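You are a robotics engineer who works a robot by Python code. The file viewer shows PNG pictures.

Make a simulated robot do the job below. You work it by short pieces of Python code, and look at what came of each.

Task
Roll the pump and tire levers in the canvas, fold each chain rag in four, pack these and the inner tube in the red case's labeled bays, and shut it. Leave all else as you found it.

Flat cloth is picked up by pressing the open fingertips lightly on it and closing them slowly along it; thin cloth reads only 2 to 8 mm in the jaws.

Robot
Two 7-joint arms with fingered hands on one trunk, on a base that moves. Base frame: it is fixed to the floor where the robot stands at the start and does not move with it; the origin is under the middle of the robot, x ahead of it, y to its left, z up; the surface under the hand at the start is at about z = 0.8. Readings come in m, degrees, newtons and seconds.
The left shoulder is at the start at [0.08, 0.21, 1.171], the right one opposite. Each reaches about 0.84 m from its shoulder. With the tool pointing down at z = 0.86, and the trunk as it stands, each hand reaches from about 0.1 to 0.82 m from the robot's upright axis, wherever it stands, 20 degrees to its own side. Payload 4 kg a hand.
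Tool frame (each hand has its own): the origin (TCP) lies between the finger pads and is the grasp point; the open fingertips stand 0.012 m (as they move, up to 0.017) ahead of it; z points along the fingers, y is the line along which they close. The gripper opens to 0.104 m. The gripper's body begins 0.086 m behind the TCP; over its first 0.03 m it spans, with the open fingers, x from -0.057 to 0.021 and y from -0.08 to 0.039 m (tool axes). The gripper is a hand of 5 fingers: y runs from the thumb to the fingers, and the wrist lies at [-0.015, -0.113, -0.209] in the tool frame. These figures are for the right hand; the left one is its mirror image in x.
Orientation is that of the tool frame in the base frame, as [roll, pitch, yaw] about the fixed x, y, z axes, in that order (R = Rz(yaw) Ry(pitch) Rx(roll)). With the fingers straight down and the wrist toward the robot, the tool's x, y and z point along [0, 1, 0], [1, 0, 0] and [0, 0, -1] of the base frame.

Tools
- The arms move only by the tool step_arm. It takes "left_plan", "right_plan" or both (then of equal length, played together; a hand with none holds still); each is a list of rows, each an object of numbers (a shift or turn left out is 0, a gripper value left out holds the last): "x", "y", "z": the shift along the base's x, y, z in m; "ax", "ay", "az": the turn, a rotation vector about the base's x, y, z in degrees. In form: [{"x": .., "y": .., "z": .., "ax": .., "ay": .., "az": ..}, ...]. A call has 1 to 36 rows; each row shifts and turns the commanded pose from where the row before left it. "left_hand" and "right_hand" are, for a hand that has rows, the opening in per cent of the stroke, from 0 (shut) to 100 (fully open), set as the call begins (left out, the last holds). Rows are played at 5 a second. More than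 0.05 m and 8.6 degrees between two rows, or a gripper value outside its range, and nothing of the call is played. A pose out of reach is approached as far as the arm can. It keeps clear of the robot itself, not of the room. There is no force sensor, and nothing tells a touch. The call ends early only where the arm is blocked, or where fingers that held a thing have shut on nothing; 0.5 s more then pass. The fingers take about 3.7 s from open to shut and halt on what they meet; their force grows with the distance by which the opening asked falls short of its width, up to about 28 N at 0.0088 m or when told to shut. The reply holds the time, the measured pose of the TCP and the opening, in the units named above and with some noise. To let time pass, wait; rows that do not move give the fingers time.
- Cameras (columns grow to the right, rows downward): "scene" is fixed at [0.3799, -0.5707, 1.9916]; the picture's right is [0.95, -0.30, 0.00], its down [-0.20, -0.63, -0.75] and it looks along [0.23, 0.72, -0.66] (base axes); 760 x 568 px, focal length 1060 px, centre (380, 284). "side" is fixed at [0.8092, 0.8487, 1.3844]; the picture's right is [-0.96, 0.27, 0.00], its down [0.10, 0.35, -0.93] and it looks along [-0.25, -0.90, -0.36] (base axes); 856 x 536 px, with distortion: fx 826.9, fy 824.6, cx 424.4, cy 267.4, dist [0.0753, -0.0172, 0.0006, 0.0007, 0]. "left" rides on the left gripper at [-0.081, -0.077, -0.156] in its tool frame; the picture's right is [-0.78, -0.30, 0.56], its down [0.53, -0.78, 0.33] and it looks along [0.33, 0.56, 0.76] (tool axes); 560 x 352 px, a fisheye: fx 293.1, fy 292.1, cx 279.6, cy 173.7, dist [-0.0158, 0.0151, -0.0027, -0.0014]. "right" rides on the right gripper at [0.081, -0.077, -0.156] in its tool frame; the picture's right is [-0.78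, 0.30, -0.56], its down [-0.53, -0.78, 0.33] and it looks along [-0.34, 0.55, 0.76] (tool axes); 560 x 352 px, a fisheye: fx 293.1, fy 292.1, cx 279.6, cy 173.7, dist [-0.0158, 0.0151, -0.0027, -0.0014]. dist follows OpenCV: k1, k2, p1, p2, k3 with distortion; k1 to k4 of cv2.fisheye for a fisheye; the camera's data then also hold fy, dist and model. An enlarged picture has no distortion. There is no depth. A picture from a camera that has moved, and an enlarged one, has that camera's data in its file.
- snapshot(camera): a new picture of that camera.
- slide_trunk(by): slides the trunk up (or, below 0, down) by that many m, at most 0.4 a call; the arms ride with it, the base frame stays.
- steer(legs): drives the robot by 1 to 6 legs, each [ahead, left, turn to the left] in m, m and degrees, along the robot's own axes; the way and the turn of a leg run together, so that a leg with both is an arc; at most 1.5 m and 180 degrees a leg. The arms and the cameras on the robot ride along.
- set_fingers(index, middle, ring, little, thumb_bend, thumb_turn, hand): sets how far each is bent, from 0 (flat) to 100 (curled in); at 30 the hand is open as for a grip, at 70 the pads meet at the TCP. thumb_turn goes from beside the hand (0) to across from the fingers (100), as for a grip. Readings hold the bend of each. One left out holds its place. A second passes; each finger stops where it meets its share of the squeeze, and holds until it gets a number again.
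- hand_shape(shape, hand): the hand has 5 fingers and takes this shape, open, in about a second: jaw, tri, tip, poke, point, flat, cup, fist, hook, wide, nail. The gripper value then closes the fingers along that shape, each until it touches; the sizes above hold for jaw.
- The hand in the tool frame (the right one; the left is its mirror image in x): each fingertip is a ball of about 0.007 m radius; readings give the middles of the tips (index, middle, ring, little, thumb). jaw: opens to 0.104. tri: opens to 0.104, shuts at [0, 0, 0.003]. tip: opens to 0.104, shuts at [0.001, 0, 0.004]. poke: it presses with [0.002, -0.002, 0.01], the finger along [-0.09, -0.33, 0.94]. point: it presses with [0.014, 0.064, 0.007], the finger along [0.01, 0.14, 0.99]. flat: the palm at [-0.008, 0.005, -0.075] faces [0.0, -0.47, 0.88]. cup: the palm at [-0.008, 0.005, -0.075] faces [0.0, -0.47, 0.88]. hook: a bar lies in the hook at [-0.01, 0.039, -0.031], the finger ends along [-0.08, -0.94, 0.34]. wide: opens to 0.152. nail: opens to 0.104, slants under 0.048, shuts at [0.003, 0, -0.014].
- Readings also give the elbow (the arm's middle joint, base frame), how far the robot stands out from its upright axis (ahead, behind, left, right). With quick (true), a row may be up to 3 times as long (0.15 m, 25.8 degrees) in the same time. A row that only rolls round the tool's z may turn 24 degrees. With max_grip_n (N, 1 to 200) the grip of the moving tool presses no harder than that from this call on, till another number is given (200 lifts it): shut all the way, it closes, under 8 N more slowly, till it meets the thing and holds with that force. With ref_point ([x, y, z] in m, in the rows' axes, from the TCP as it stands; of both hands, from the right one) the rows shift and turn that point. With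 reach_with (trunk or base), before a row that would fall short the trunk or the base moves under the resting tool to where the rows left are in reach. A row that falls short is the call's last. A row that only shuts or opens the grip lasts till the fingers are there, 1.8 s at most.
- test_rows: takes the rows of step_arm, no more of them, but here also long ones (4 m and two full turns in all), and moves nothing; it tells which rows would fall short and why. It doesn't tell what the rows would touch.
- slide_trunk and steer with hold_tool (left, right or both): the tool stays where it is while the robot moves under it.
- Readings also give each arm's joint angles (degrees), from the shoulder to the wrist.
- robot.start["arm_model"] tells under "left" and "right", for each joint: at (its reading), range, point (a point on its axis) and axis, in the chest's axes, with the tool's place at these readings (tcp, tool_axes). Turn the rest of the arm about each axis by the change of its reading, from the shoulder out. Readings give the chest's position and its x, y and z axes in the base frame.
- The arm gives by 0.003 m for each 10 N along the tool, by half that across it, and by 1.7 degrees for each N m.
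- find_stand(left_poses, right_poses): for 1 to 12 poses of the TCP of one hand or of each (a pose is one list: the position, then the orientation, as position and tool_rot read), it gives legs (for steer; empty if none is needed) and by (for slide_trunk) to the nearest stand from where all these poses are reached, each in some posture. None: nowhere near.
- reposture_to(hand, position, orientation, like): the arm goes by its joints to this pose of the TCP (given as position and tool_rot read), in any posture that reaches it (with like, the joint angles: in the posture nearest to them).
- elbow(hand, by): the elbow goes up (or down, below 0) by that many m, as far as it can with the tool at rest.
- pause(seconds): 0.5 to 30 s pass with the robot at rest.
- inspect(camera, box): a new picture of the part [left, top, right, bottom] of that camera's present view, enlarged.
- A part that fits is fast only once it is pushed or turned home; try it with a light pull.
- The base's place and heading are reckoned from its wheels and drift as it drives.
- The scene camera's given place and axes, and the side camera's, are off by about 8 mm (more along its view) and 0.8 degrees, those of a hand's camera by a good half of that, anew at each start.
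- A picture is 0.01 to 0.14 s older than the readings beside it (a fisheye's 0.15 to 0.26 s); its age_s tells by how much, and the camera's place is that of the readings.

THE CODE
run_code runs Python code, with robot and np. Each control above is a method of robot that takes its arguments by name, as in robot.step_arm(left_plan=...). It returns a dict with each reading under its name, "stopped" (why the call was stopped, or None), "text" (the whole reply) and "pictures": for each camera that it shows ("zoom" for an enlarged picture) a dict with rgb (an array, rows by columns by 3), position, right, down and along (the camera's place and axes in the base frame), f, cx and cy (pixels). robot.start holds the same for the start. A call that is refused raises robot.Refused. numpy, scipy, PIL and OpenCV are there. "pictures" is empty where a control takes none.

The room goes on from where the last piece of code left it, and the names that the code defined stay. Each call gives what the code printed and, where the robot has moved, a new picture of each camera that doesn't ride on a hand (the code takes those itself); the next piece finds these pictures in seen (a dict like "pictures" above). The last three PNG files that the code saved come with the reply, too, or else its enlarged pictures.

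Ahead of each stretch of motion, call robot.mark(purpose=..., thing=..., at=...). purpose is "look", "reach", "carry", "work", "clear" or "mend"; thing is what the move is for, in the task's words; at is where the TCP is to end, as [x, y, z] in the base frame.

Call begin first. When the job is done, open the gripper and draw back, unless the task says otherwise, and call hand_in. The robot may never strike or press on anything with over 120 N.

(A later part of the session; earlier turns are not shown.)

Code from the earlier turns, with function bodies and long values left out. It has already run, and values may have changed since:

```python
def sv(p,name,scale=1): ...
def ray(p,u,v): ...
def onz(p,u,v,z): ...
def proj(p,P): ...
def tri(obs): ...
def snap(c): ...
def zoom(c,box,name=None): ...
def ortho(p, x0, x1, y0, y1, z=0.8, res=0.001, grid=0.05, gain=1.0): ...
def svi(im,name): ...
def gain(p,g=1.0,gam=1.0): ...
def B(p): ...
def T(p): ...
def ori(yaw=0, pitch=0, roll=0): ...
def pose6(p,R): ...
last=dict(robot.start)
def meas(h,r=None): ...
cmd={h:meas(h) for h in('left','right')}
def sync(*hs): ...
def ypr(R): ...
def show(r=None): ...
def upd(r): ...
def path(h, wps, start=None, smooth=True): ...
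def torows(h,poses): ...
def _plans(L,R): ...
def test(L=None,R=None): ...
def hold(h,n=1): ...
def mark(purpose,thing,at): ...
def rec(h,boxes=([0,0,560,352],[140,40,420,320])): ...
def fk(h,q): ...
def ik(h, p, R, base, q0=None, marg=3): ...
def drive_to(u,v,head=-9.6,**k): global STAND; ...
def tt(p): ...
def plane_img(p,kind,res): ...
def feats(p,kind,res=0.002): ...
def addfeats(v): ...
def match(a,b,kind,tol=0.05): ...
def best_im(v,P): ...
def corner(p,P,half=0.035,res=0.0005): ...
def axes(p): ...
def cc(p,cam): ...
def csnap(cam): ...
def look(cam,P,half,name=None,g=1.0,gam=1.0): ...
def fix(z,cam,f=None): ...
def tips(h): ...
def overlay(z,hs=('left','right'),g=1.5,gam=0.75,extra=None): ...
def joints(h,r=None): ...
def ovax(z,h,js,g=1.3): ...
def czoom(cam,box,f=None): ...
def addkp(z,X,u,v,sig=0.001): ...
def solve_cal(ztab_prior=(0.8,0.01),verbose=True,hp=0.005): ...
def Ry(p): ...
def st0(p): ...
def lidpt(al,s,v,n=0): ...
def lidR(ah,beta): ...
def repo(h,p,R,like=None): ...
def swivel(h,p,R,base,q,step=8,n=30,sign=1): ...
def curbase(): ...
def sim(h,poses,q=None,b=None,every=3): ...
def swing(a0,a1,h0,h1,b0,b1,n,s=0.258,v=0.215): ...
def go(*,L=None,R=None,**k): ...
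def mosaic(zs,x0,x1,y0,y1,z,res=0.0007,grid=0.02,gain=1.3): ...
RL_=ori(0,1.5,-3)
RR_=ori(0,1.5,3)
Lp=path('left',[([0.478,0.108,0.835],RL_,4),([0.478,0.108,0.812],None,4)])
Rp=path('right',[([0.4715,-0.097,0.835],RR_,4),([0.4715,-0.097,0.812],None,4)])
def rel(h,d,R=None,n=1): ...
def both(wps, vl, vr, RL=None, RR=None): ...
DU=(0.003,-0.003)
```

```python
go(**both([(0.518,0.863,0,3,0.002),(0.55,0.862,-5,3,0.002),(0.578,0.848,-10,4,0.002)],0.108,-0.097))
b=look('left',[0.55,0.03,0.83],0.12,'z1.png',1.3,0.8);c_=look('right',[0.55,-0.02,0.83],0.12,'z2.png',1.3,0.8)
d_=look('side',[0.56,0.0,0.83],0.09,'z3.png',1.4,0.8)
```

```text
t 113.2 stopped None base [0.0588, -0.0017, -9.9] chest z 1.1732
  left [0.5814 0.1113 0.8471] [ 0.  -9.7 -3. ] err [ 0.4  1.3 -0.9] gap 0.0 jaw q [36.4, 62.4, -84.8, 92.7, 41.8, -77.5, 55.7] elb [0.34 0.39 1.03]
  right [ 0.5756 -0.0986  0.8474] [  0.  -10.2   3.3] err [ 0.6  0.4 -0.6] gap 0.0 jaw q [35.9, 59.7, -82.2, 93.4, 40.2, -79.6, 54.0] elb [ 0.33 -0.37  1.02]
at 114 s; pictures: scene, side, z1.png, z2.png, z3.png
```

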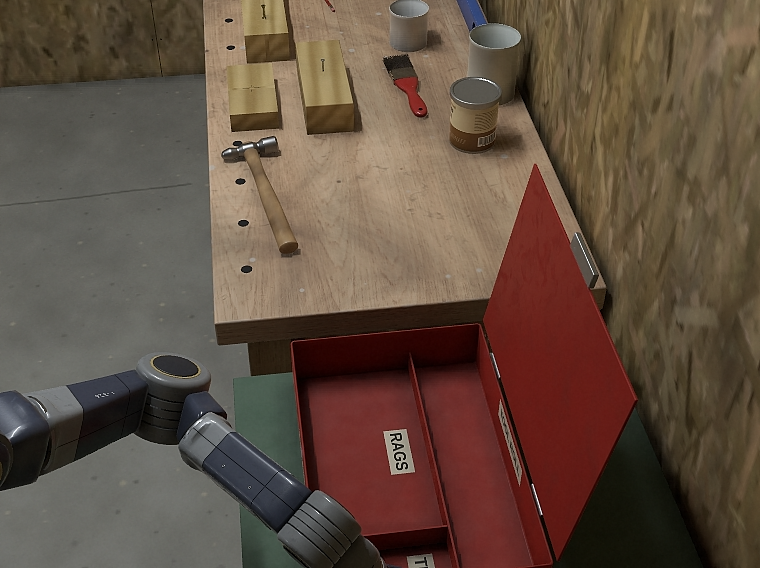

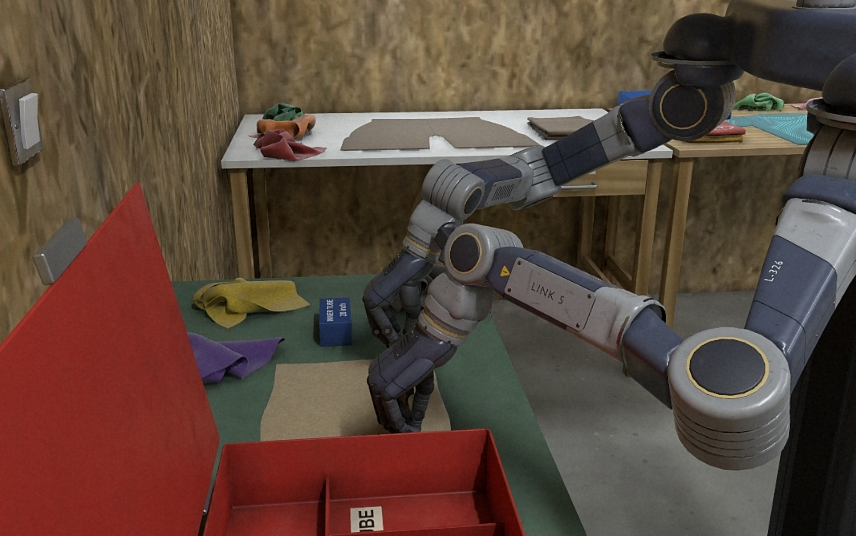

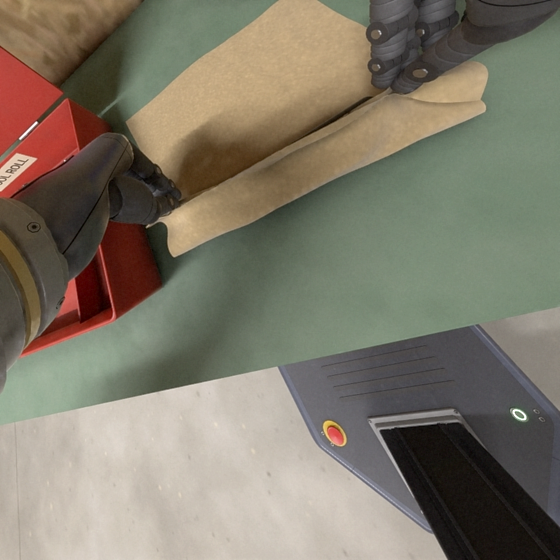

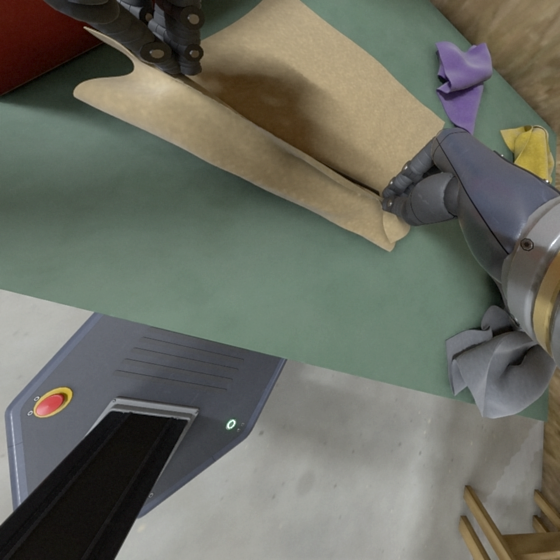

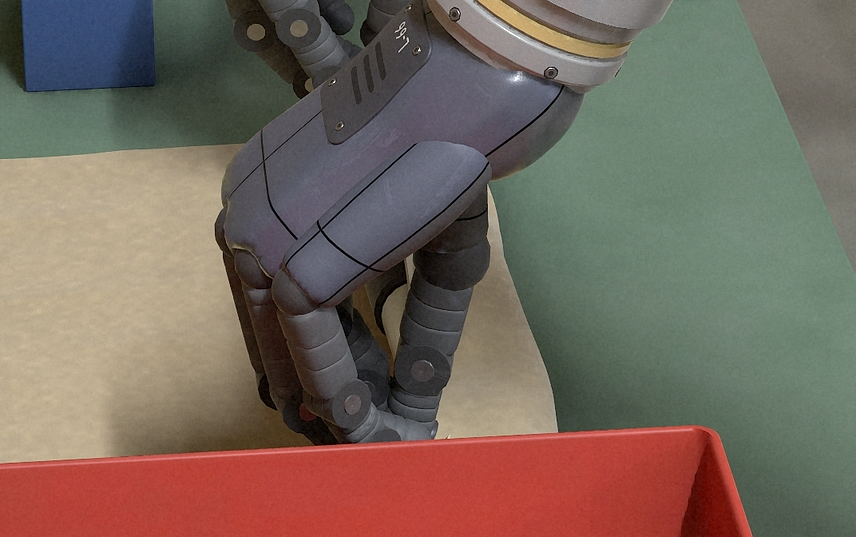

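```python
b=look('left',[0.58,-0.03,0.83],0.08,'z1.png',1.5,0.8);c_=look('right',[0.58,0.05,0.83],0.08,'z2.png',1.5,0.8)
b2=look('left',[0.6,0.0,0.82],0.2);c2=look('right',[0.6,0.0,0.82],0.2)
svi(mosaic([b2,c2],0.48,0.70,-0.18,0.22,0.82,res=0.0005),'z3.png')
```

```text
at 114 s; pictures: z1.png, z2.png, z3.png
```

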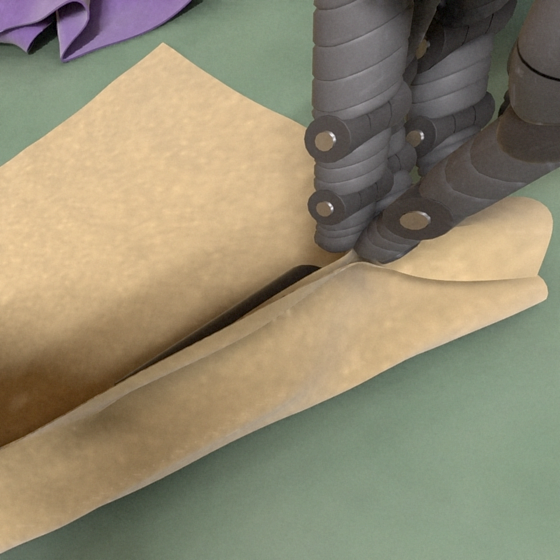

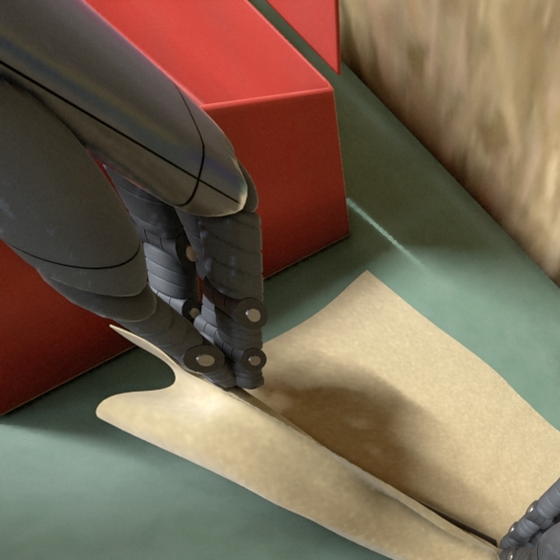

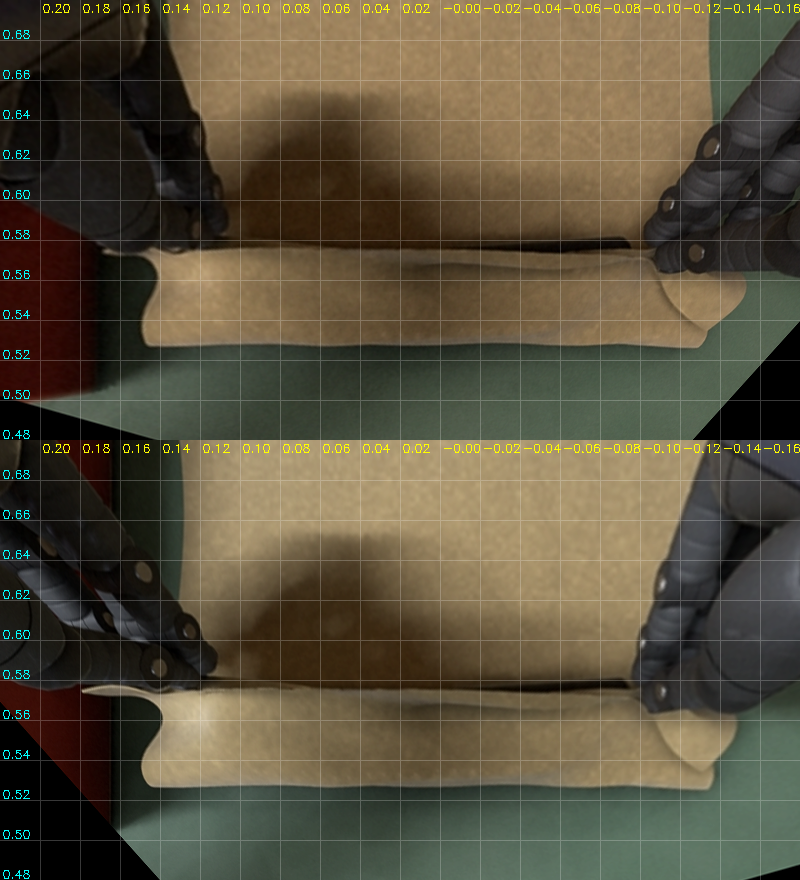

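```python
go(**both([(0.607,0.840,-14,5,0.002)],0.108,-0.097))
b=look('left',[0.60,-0.04,0.83],0.08,'z1.png',1.5,0.8);c_=look('right',[0.60,0.05,0.83],0.08,'z2.png',1.5,0.8)
b2=look('left',[0.6,0.0,0.82],0.2);c2=look('right',[0.6,0.0,0.82],0.2)
svi(mosaic([b2,c2],0.50,0.72,-0.18,0.22,0.82,res=0.0005),'z3.png')
```

```text
t 115.6 stopped None base [0.0588, -0.0017, -9.9] chest z 1.1718
  left [0.6094 0.1112 0.8398] [  0.2 -14.   -2.8] err [-0.6  1.2 -0.2] gap 0.0 jaw q [31.1, 65.1, -82.0, 81.6, 48.5, -76.3, 50.2] elb [0.36 0.37 1.04]
  right [ 0.6047 -0.0987  0.8396] [ -0.1 -13.7   3.2] err [ 0.7  0.3 -0.4] gap 0.0 jaw q [30.7, 61.8, -78.7, 82.7, 45.2, -78.3, 48.7] elb [ 0.35 -0.36  1.03]
at 116 s; pictures: scene, side, z1.png, z2.png, z3.png
```

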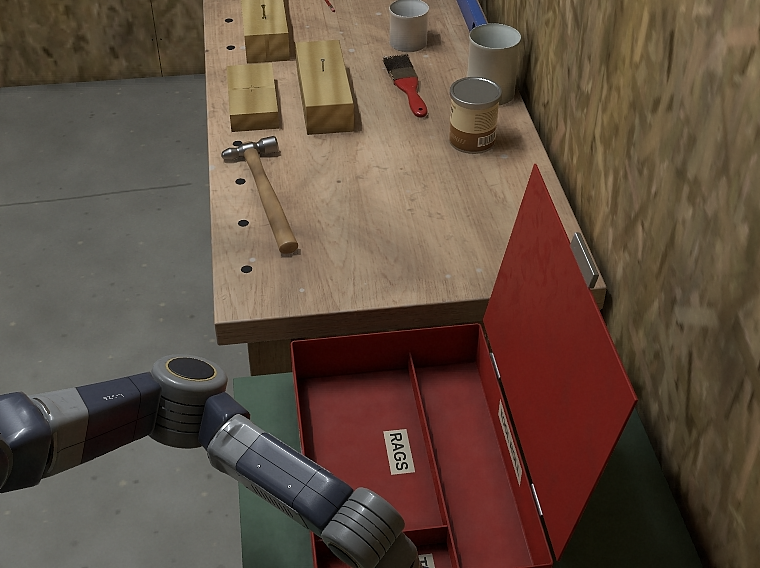

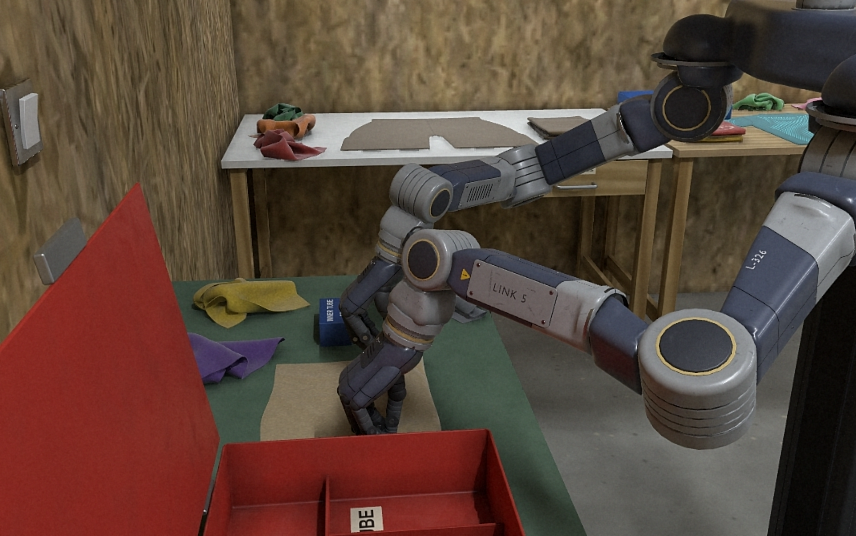

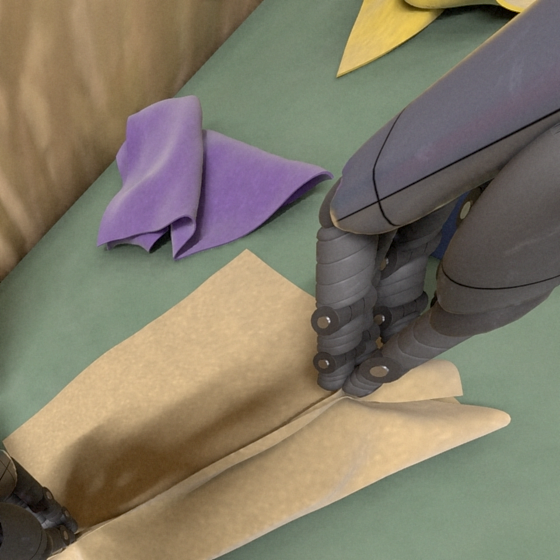

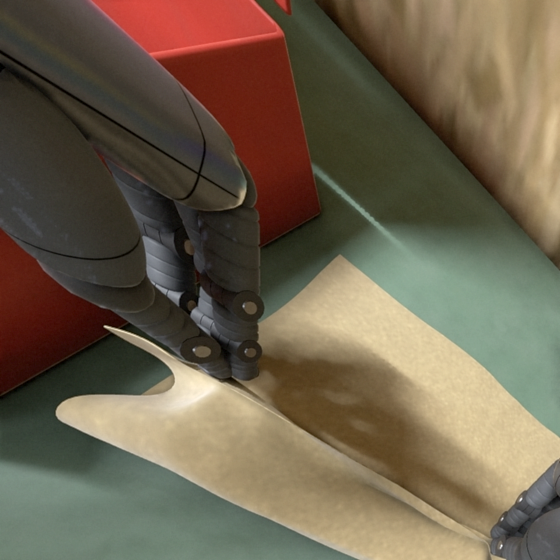

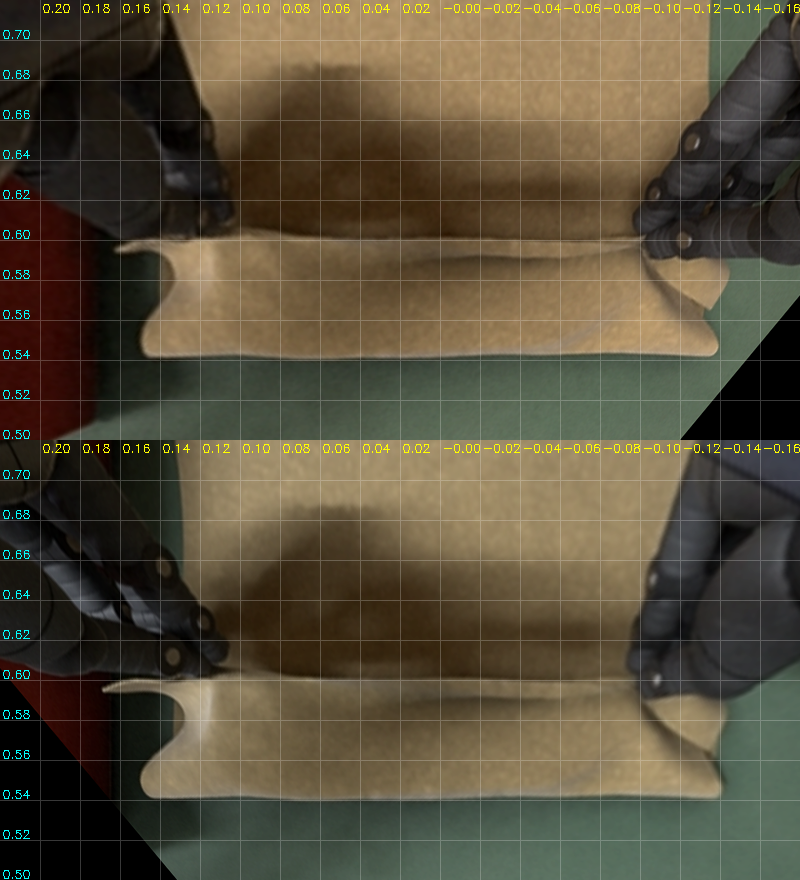

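```python
mark('clear','canvas',[0.6,0.08,0.88])
go(**both([(0.621,0.843,-14,5,0.002)],0.108,-0.097),lh=25,rh=25,quiet=True)
Lp=path('left',[([0.628,0.108,0.865],ori(0,-8,-5),3),([0.60,0.085,0.885],ori(0,15,-11),5)])
Rp=path('right',[([0.622,-0.097,0.865],ori(0,-8,5),3),([0.60,-0.068,0.885],ori(0,15,11),5)])
go(L=Lp,R=Rp,lh=80,rh=80)
b2=look('left',[0.6,0.0,0.82],0.2,'z1.png',1.3,0.8);c2=look('right',[0.6,0.0,0.82],0.2)
svi(mosaic([b2,c2],0.50,0.72,-0.18,0.22,0.82,res=0.0005),'z3.png')
d_=look('side',[0.59,0.0,0.82],0.09,'z2.png',1.4,0.8)
```

```text
t 119.3 stopped None base [0.0588, -0.0017, -9.9] chest z 1.1727
  left [0.5995 0.0861 0.8844] [  0.1  15.  -11. ] err [-0.5  1.1 -0.6] gap 0.0846 jaw q [43.7, 53.2, -90.5, 105.9, 11.5, -66.5, 70.9] elb [0.3  0.4  0.99]
  right [ 0.6005 -0.068   0.8846] [-0.1 15.1 11. ] err [ 0.5 -0.  -0.4] gap 0.084 jaw q [41.5, 50.4, -87.7, 105.1, 10.2, -67.4, 68.5] elb [ 0.3  -0.37  0.98]
at 119 s; pictures: scene, side, z1.png, z3.png, z2.png
```

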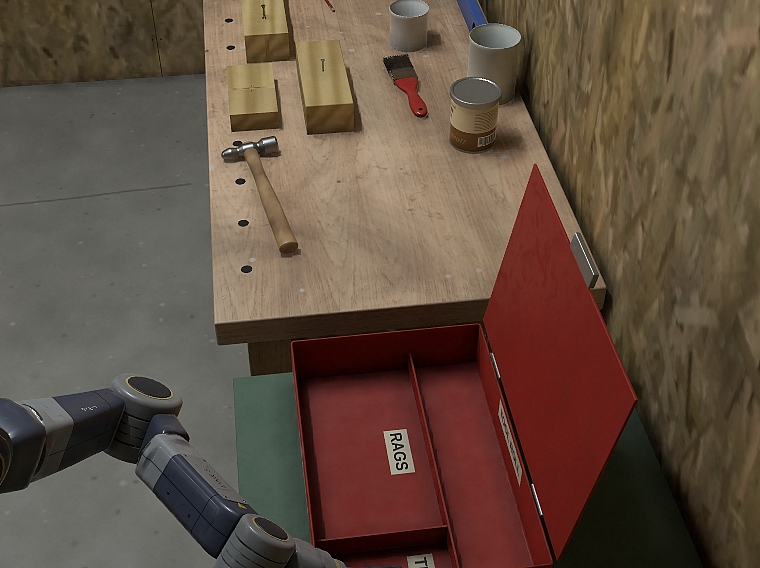

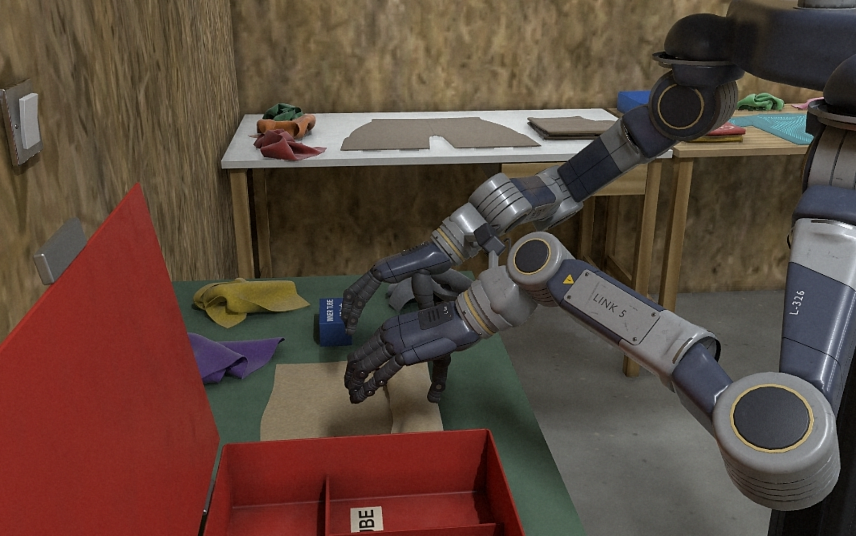

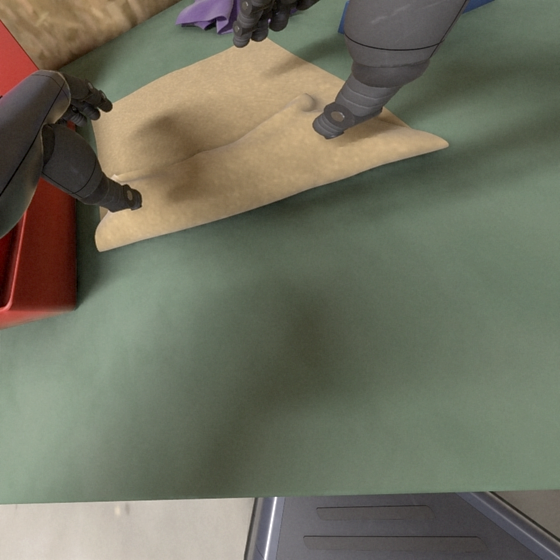

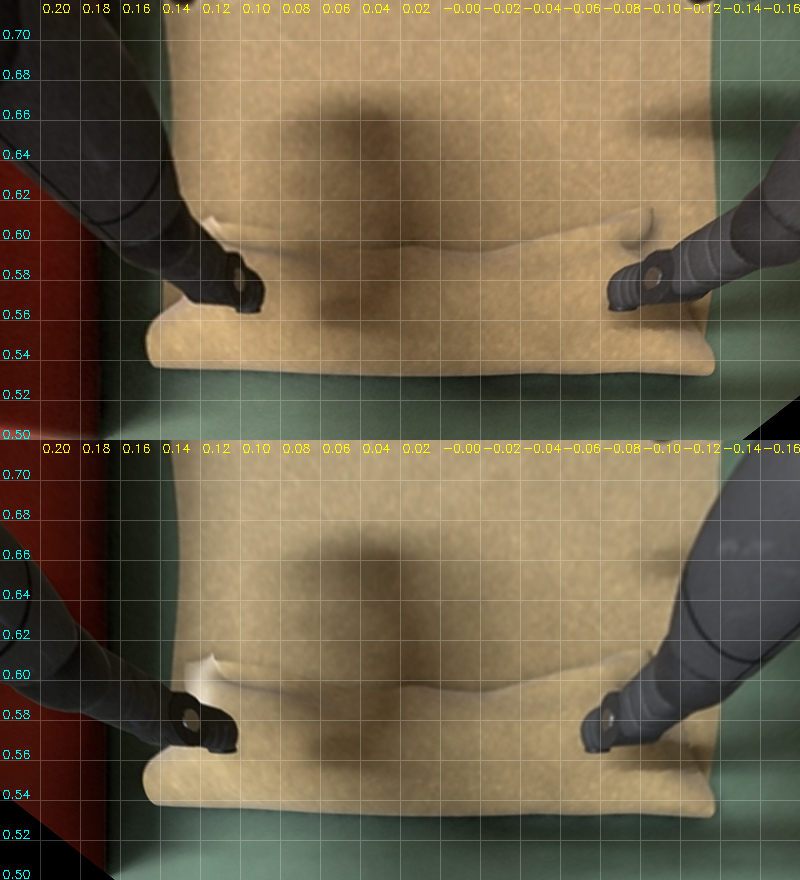

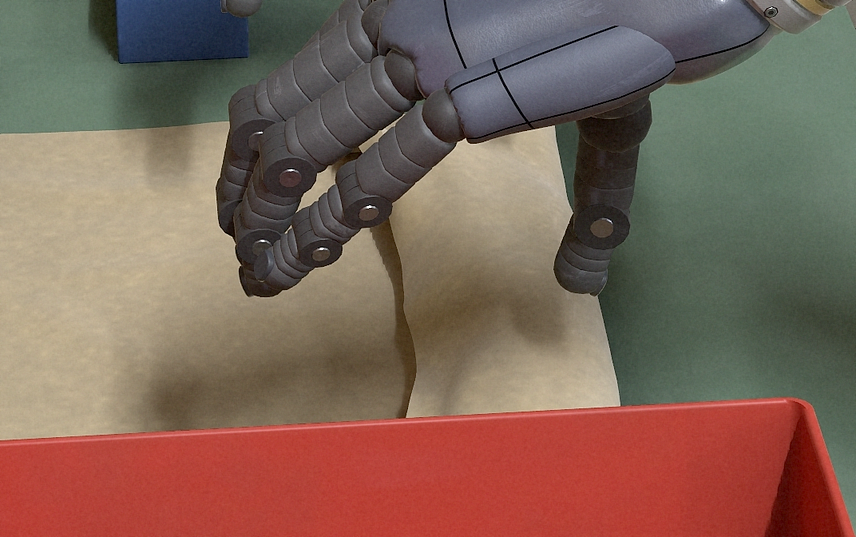

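```python
b=look('left',[0.60,-0.07,0.82],0.07,'z1.png',1.4,0.9);c_=look('right',[0.60,0.08,0.82],0.07,'z2.png',1.4,0.9)
d_=look('side',[0.595,-0.03,0.82],0.045,'z3.png',1.6,0.8)
```

```text
at 119 s; pictures: z1.png, z2.png, z3.png
```

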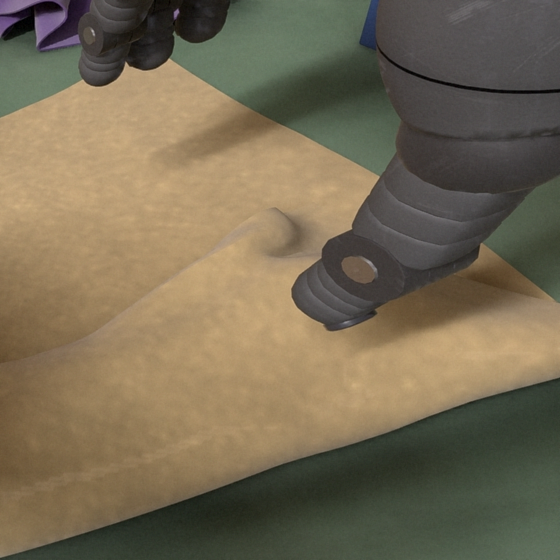

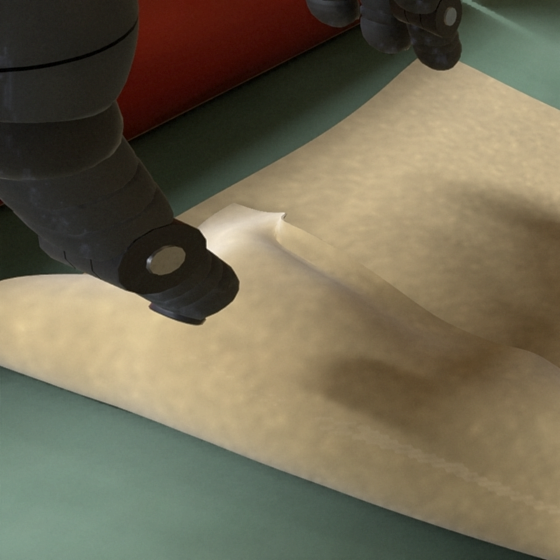

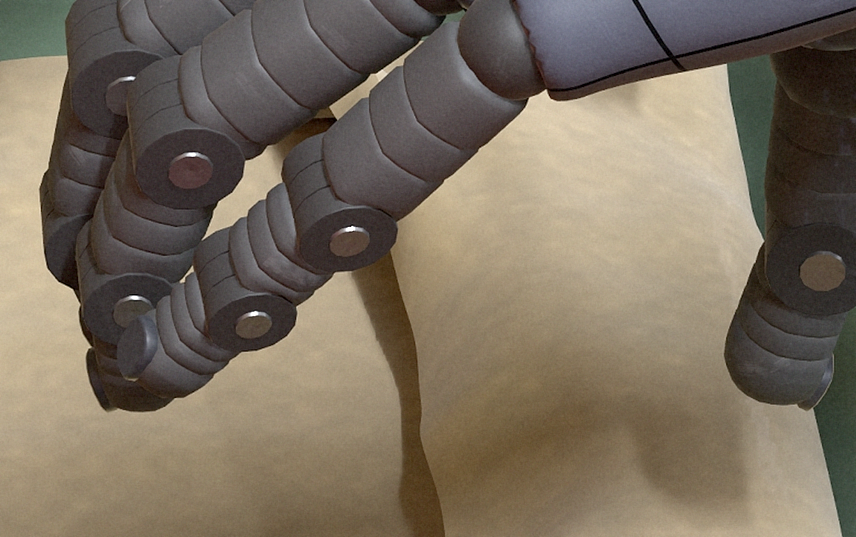

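```python
mark('reach','canvas',[0.53,0.02,0.80])
upd(robot.hand_shape(shape='flat',hand='right'));print(last['right_fingertips'],last['right_bend'])
Lp=path('left',[([0.58,0.20,0.97],ori(-10,10,-5),5),([0.56,0.30,1.02],ori(-25,10,0),4)])
Rp=path('right',[([0.56,-0.04,0.87],ori(0,22,5),5),([0.52,0.02,0.83],ori(0,28,0),4)])
sim('right',Rp);sim('left',Lp)
ft=np.array(last['right_fingertips']);print('tips rel TCP at pitch 28',ft@ori(0,28).T)
```

```text
[[0.011, 0.0915, -0.0208], [-0.0107, 0.0998, -0.0146], [-0.0316, 0.0919, -0.0164], [-0.0526, 0.0707, -0.0307], [0.0477, 0.0521, -0.0453]] [4.0, 5.0, 6.0, 7.0, 33.0, 9.0]
   2 [ 0.577 -0.056  0.879] [ 40.  47. -93. 108.  -2. -72.  73.] elb [ 0.29 -0.36  0.97] wr [ 0.4  -0.09  1.04]
   5 [ 0.551 -0.03   0.864] [ 35.  42. -99. 108. -15. -78.  78.] elb [ 0.29 -0.34  0.95] wr [ 0.36 -0.06  1.01]
   8 [0.52 0.02 0.83] [  22.   36. -101.  101.  -29.  -84.   85.] elb [ 0.29 -0.29  0.93] wr [0.32 0.   0.96]
   2 [0.589 0.153 0.939] [ 56.  65. -86. 111.  35. -64.  54.] elb [0.27 0.45 1.05] wr [0.43 0.21 1.12]
   5 [0.575 0.224 0.984] [ 68.  75. -81. 111.  60. -60.  31.] elb [0.23 0.49 1.09] wr [0.43 0.28 1.17]
   8 [0.56 0.3  1.02] [ 79.  80. -75. 104.  85. -60.  -2.] elb [0.17 0.51 1.11] wr [0.43 0.38 1.21]
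tips rel TCP at pitch 28 [[ 0.071   0.011   0.0613]
 [ 0.0813 -0.0107  0.0597]
 [ 0.0734 -0.0316  0.0576]
 [ 0.048  -0.0526  0.0603]
 [ 0.0247  0.0477  0.0645]]
at 120 s; pictures: scene, side
```

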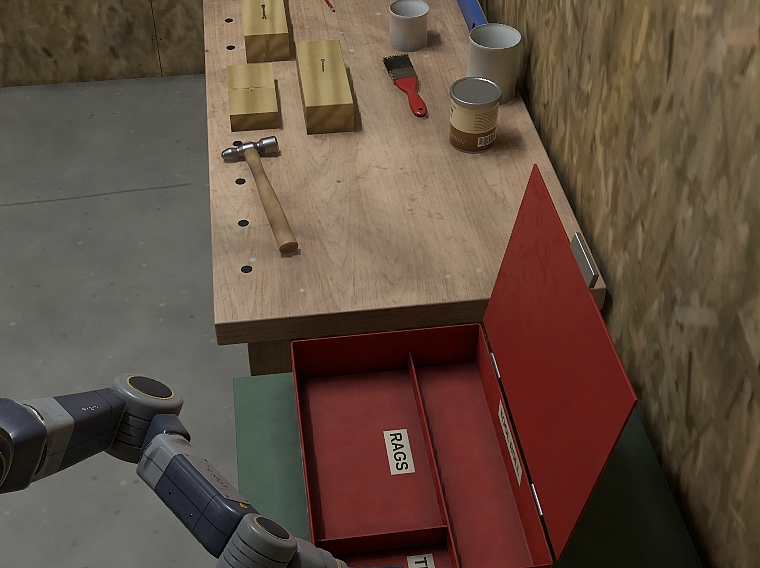

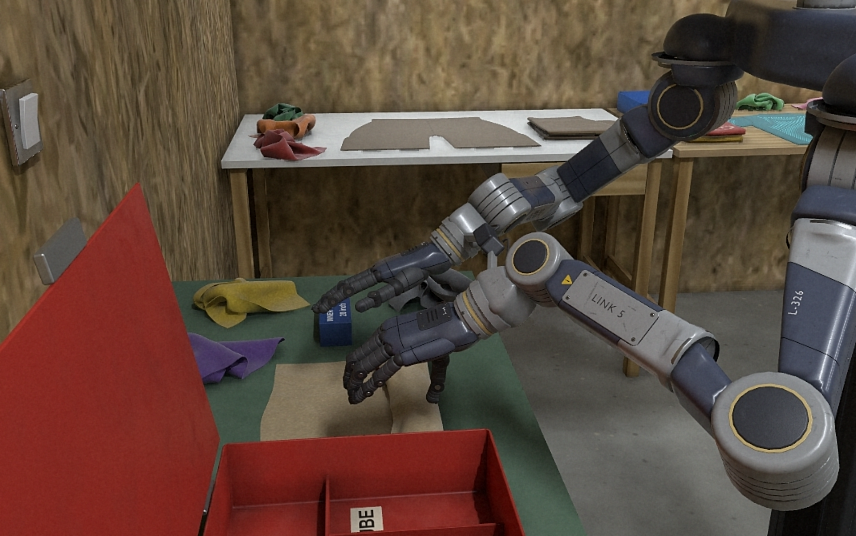

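```python
Rp=path('right',[([0.56,-0.04,0.85],ori(0,22,5),5),([0.51,0.02,0.805],ori(0,28,0),5)])
go(L=Lp,R=Rp);print(tips('right'))
d_=look('side',[0.52,0.0,0.86],0.09);svi(overlay(d_),'z1.png')
b=look('left',[0.55,0.0,0.85],0.13);svi(overlay(b),'z2.png')
c_=look('right',[0.56,0.0,0.84],0.1);svi(overlay(c_),'z3.png')
```

```text
t 123.2 stopped None base [0.0588, -0.0017, -9.9] chest z 1.1726
  left [0.5599 0.3011 1.0191] [-24.9  10.1   0. ] err [-0.1  1.1 -0.9] gap 0.0846 jaw q [78.8, 78.7, -73.5, 104.8, 84.1, -61.4, -1.7] elb [0.18 0.51 1.11]
  right [0.5103 0.0205 0.8051] [ 0.2 28.   0. ] err [0.3 0.5 0.1] gap 0.0 flat q [26.4, 31.4, -104.9, 99.0, -34.6, -81.4, 85.9] elb [ 0.27 -0.29  0.92]
[[ 0.5836  0.0329  0.8717]
 [ 0.5946  0.0098  0.8739]
 [ 0.5859 -0.0118  0.8717]
 [ 0.5592 -0.0346  0.8729]
 [ 0.5378  0.0616  0.8731]]
at 123 s; pictures: scene, side, z1.png, z2.png, z3.png
```

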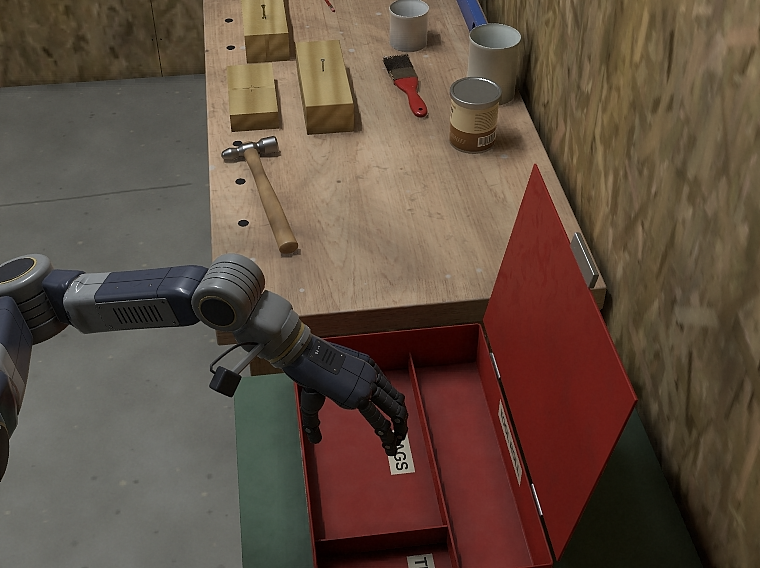

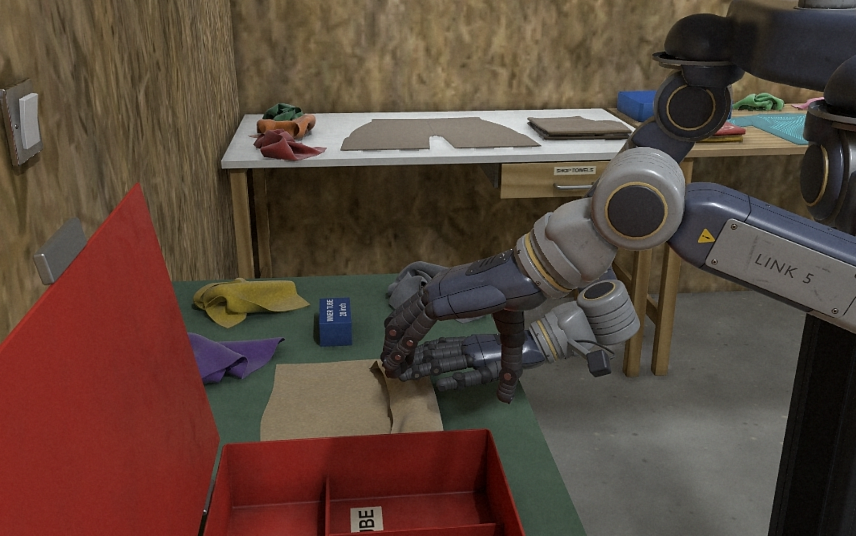

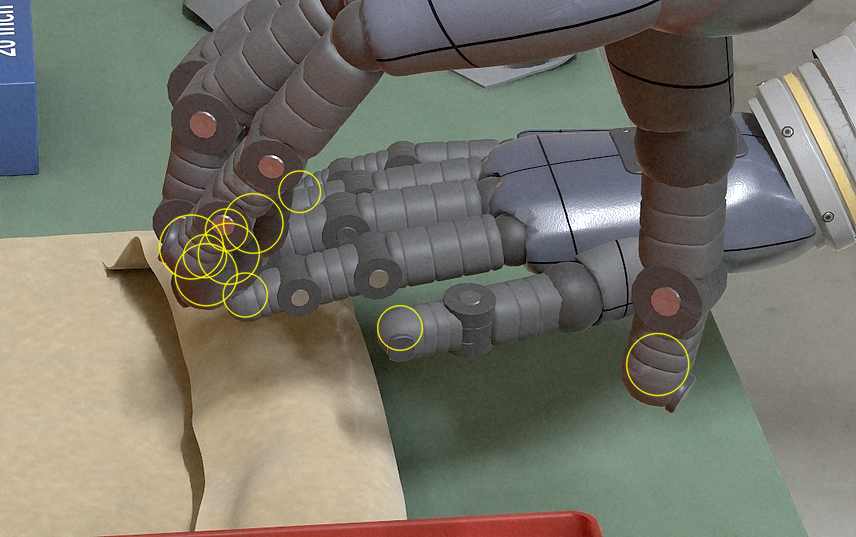

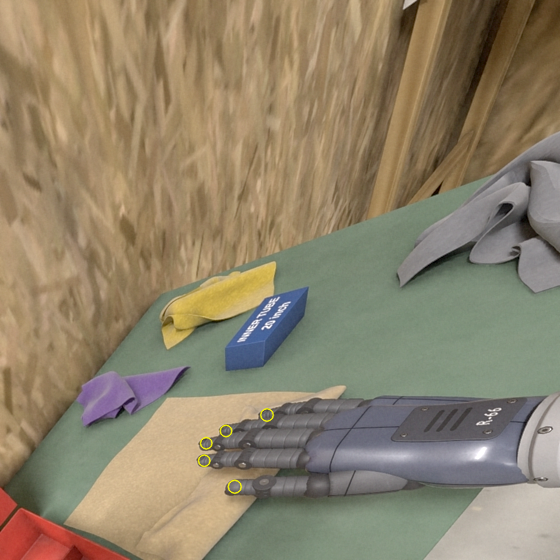

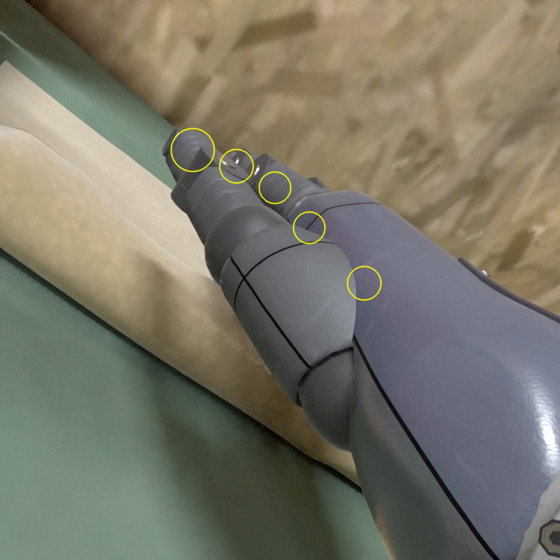

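```python
RP=ori(0,31,0)
Rp=path('right',[([0.511,0.02,0.775],RP,3),([0.511,0.02,0.766],None,3)])
q=sim('right',Rp+path('right',[([0.70,0.02,0.766],None,9)],start=Rp[-1]))
mark('work','canvas',[0.66,0.02,0.766])
go(R=Rp);print(tips('right'),last['right_bend'])
d_=look('side',[0.58,0.0,0.83],0.06);svi(overlay(d_,hs=()),'z1.png')
b=look('left',[0.58,0.02,0.83],0.08);svi(overlay(b,hs=()),'z2.png')
c_=look('right',[0.56,0.02,0.83],0.07);svi(overlay(c_,hs=()),'z3.png')
```

```text
2 [0.511 0.02  0.775] [  27.   30. -109.   92.  -40.  -79.   93.] elb [ 0.26 -0.29  0.92] wr [0.3 0.  0.9]
   5 [0.511 0.02  0.766] [  27.   30. -110.   91.  -41.  -78.   95.] elb [ 0.26 -0.29  0.92] wr [0.3  0.   0.89]
   8 [0.574 0.02  0.766] [ 20.  34. -98.  83. -36. -70.  94.] elb [ 0.29 -0.28  0.93] wr [0.36 0.   0.89]
   11 [0.637 0.02  0.766] [ 13.  40. -90.  72. -30. -62.  94.] elb [ 0.32 -0.27  0.94] wr [0.43 0.   0.89]
   14 [0.7   0.02  0.766] [  6.  47. -85.  58. -26. -53.  96.] elb [ 0.35 -0.25  0.97] wr [0.49 0.   0.89]
t 124.9 stopped None base [0.0588, -0.0017, -9.9] chest z 1.1727
  left [0.5599 0.301  1.0191] [-24.9  10.1   0. ] err [-0.1  1.  -0.9] gap 0.0846 jaw q [78.8, 78.7, -73.5, 104.8, 84.1, -61.4, -1.7] elb [0.18 0.51 1.11]
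  right [0.5115 0.0203 0.766 ] [ 0.2 30.9 -0.2] err [0.5 0.3 0. ] gap 0.0 flat q [27.2, 29.9, -110.1, 91.2, -40.9, -78.0, 94.6] elb [ 0.27 -0.29  0.92]
[[ 0.5813  0.033   0.8362]
 [ 0.5922  0.0098  0.839 ]
 [ 0.5836 -0.0118  0.8365]
 [ 0.5569 -0.0346  0.8364]
 [ 0.5355  0.0616  0.8352]] [0.0, 0.0, 0.0, 0.0, 70.0, 0.0]
at 125 s; pictures: scene, side, z1.png, z2.png, z3.png
```

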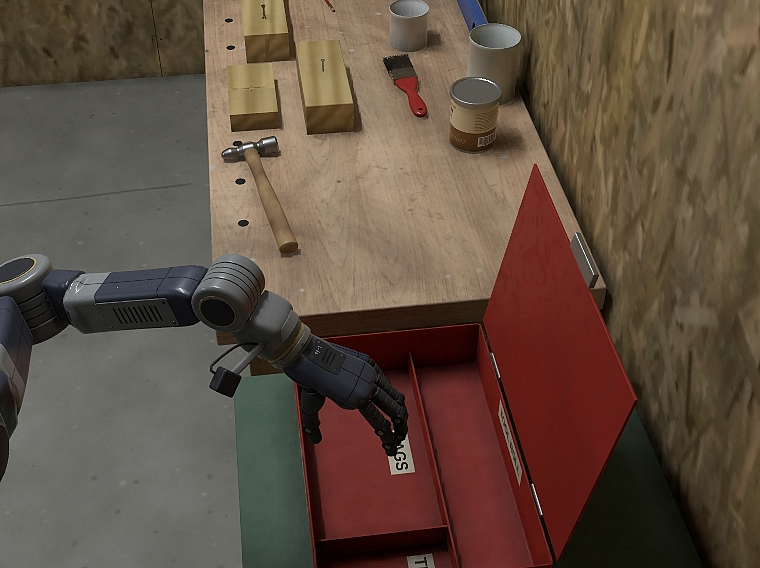

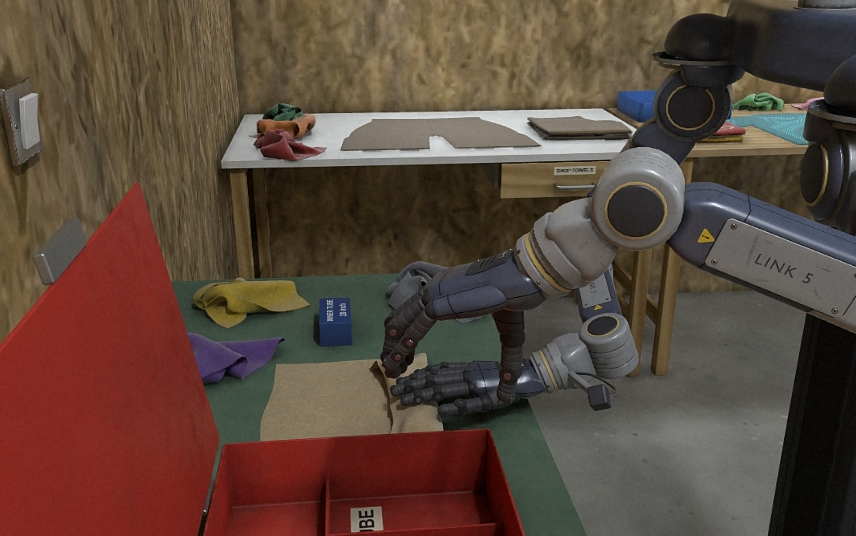

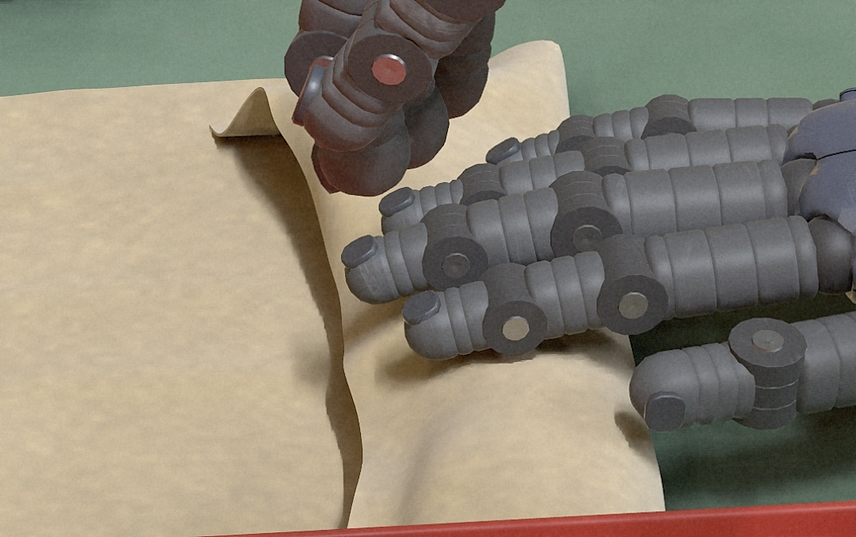

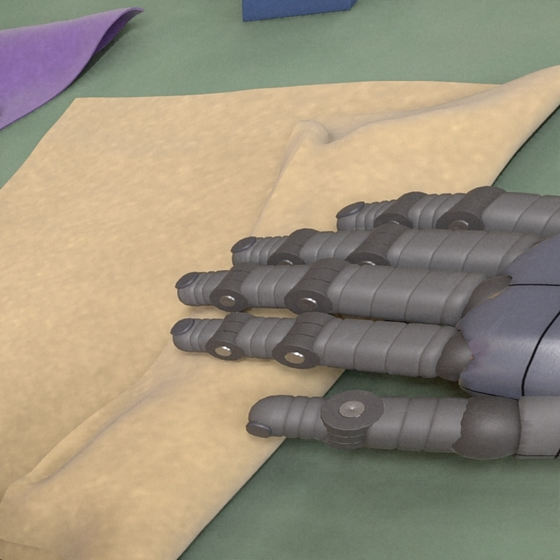

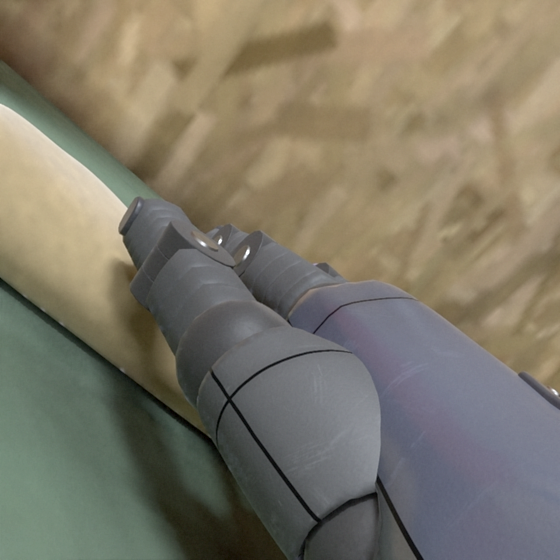

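```python
go(R=path('right',[([0.511,0.02,0.763],None,2)]));print(tips('right'),last['right_bend'])
go(R=path('right',[([0.571,0.02,0.7625],None,10)]));print(tips('right'),last['right_bend'])
d_=look('side',[0.61,0.0,0.83],0.06);svi(overlay(d_,hs=()),'z1.png')
b=look('left',[0.61,0.02,0.83],0.09);svi(overlay(b,hs=()),'z2.png')
c_=look('right',[0.59,0.02,0.82],0.08);svi(overlay(c_,hs=()),'z3.png')
```

```text
t 125.5 stopped None base [0.0588, -0.0017, -9.9] chest z 1.1727
  left [0.5599 0.301  1.0191] [-24.9  10.1   0. ] err [-0.1  1.  -0.9] gap 0.0846 jaw q [78.8, 78.7, -73.5, 104.8, 84.1, -61.4, -1.7] elb [0.18 0.51 1.11]
  right [0.5118 0.0199 0.763 ] [ 0.2 30.9 -0.2] err [ 0.8 -0.1  0. ] gap 0.0 flat q [27.3, 29.8, -110.2, 90.7, -41.2, -77.7, 95.1] elb [ 0.27 -0.29  0.92]
[[ 0.5816  0.0326  0.8332]
 [ 0.5925  0.0095  0.836 ]
 [ 0.5839 -0.0122  0.8335]
 [ 0.5572 -0.035   0.8334]
 [ 0.5358  0.0613  0.8322]] [0.0, 0.0, 0.0, 0.0, 70.0, 0.0]
t 128.1 stopped None base [0.0588, -0.0017, -9.9] chest z 1.1731
  left [0.5599 0.3011 1.0191] [-24.9  10.1   0. ] err [-0.1  1.1 -0.9] gap 0.0846 jaw q [78.9, 78.6, -73.6, 104.9, 84.0, -61.4, -1.8] elb [0.18 0.51 1.11]
  right [0.5718 0.0197 0.7623] [ 0.3 31.  -0.2] err [ 0.8 -0.3 -0.2] gap 0.0 flat q [20.8, 34.3, -99.9, 82.9, -36.2, -70.1, 94.5] elb [ 0.29 -0.28  0.93]
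[[ 0.6415  0.0325  0.8326]
 [ 0.6524  0.0094  0.8355]
 [ 0.6438 -0.0122  0.8329]
 [ 0.6181 -0.035   0.8307]
 [ 0.5953  0.0617  0.8315]] [0.0, 0.0, 0.0, 2.0, 32.0, 0.0]
at 128 s; pictures: scene, side, z1.png, z2.png, z3.png
```

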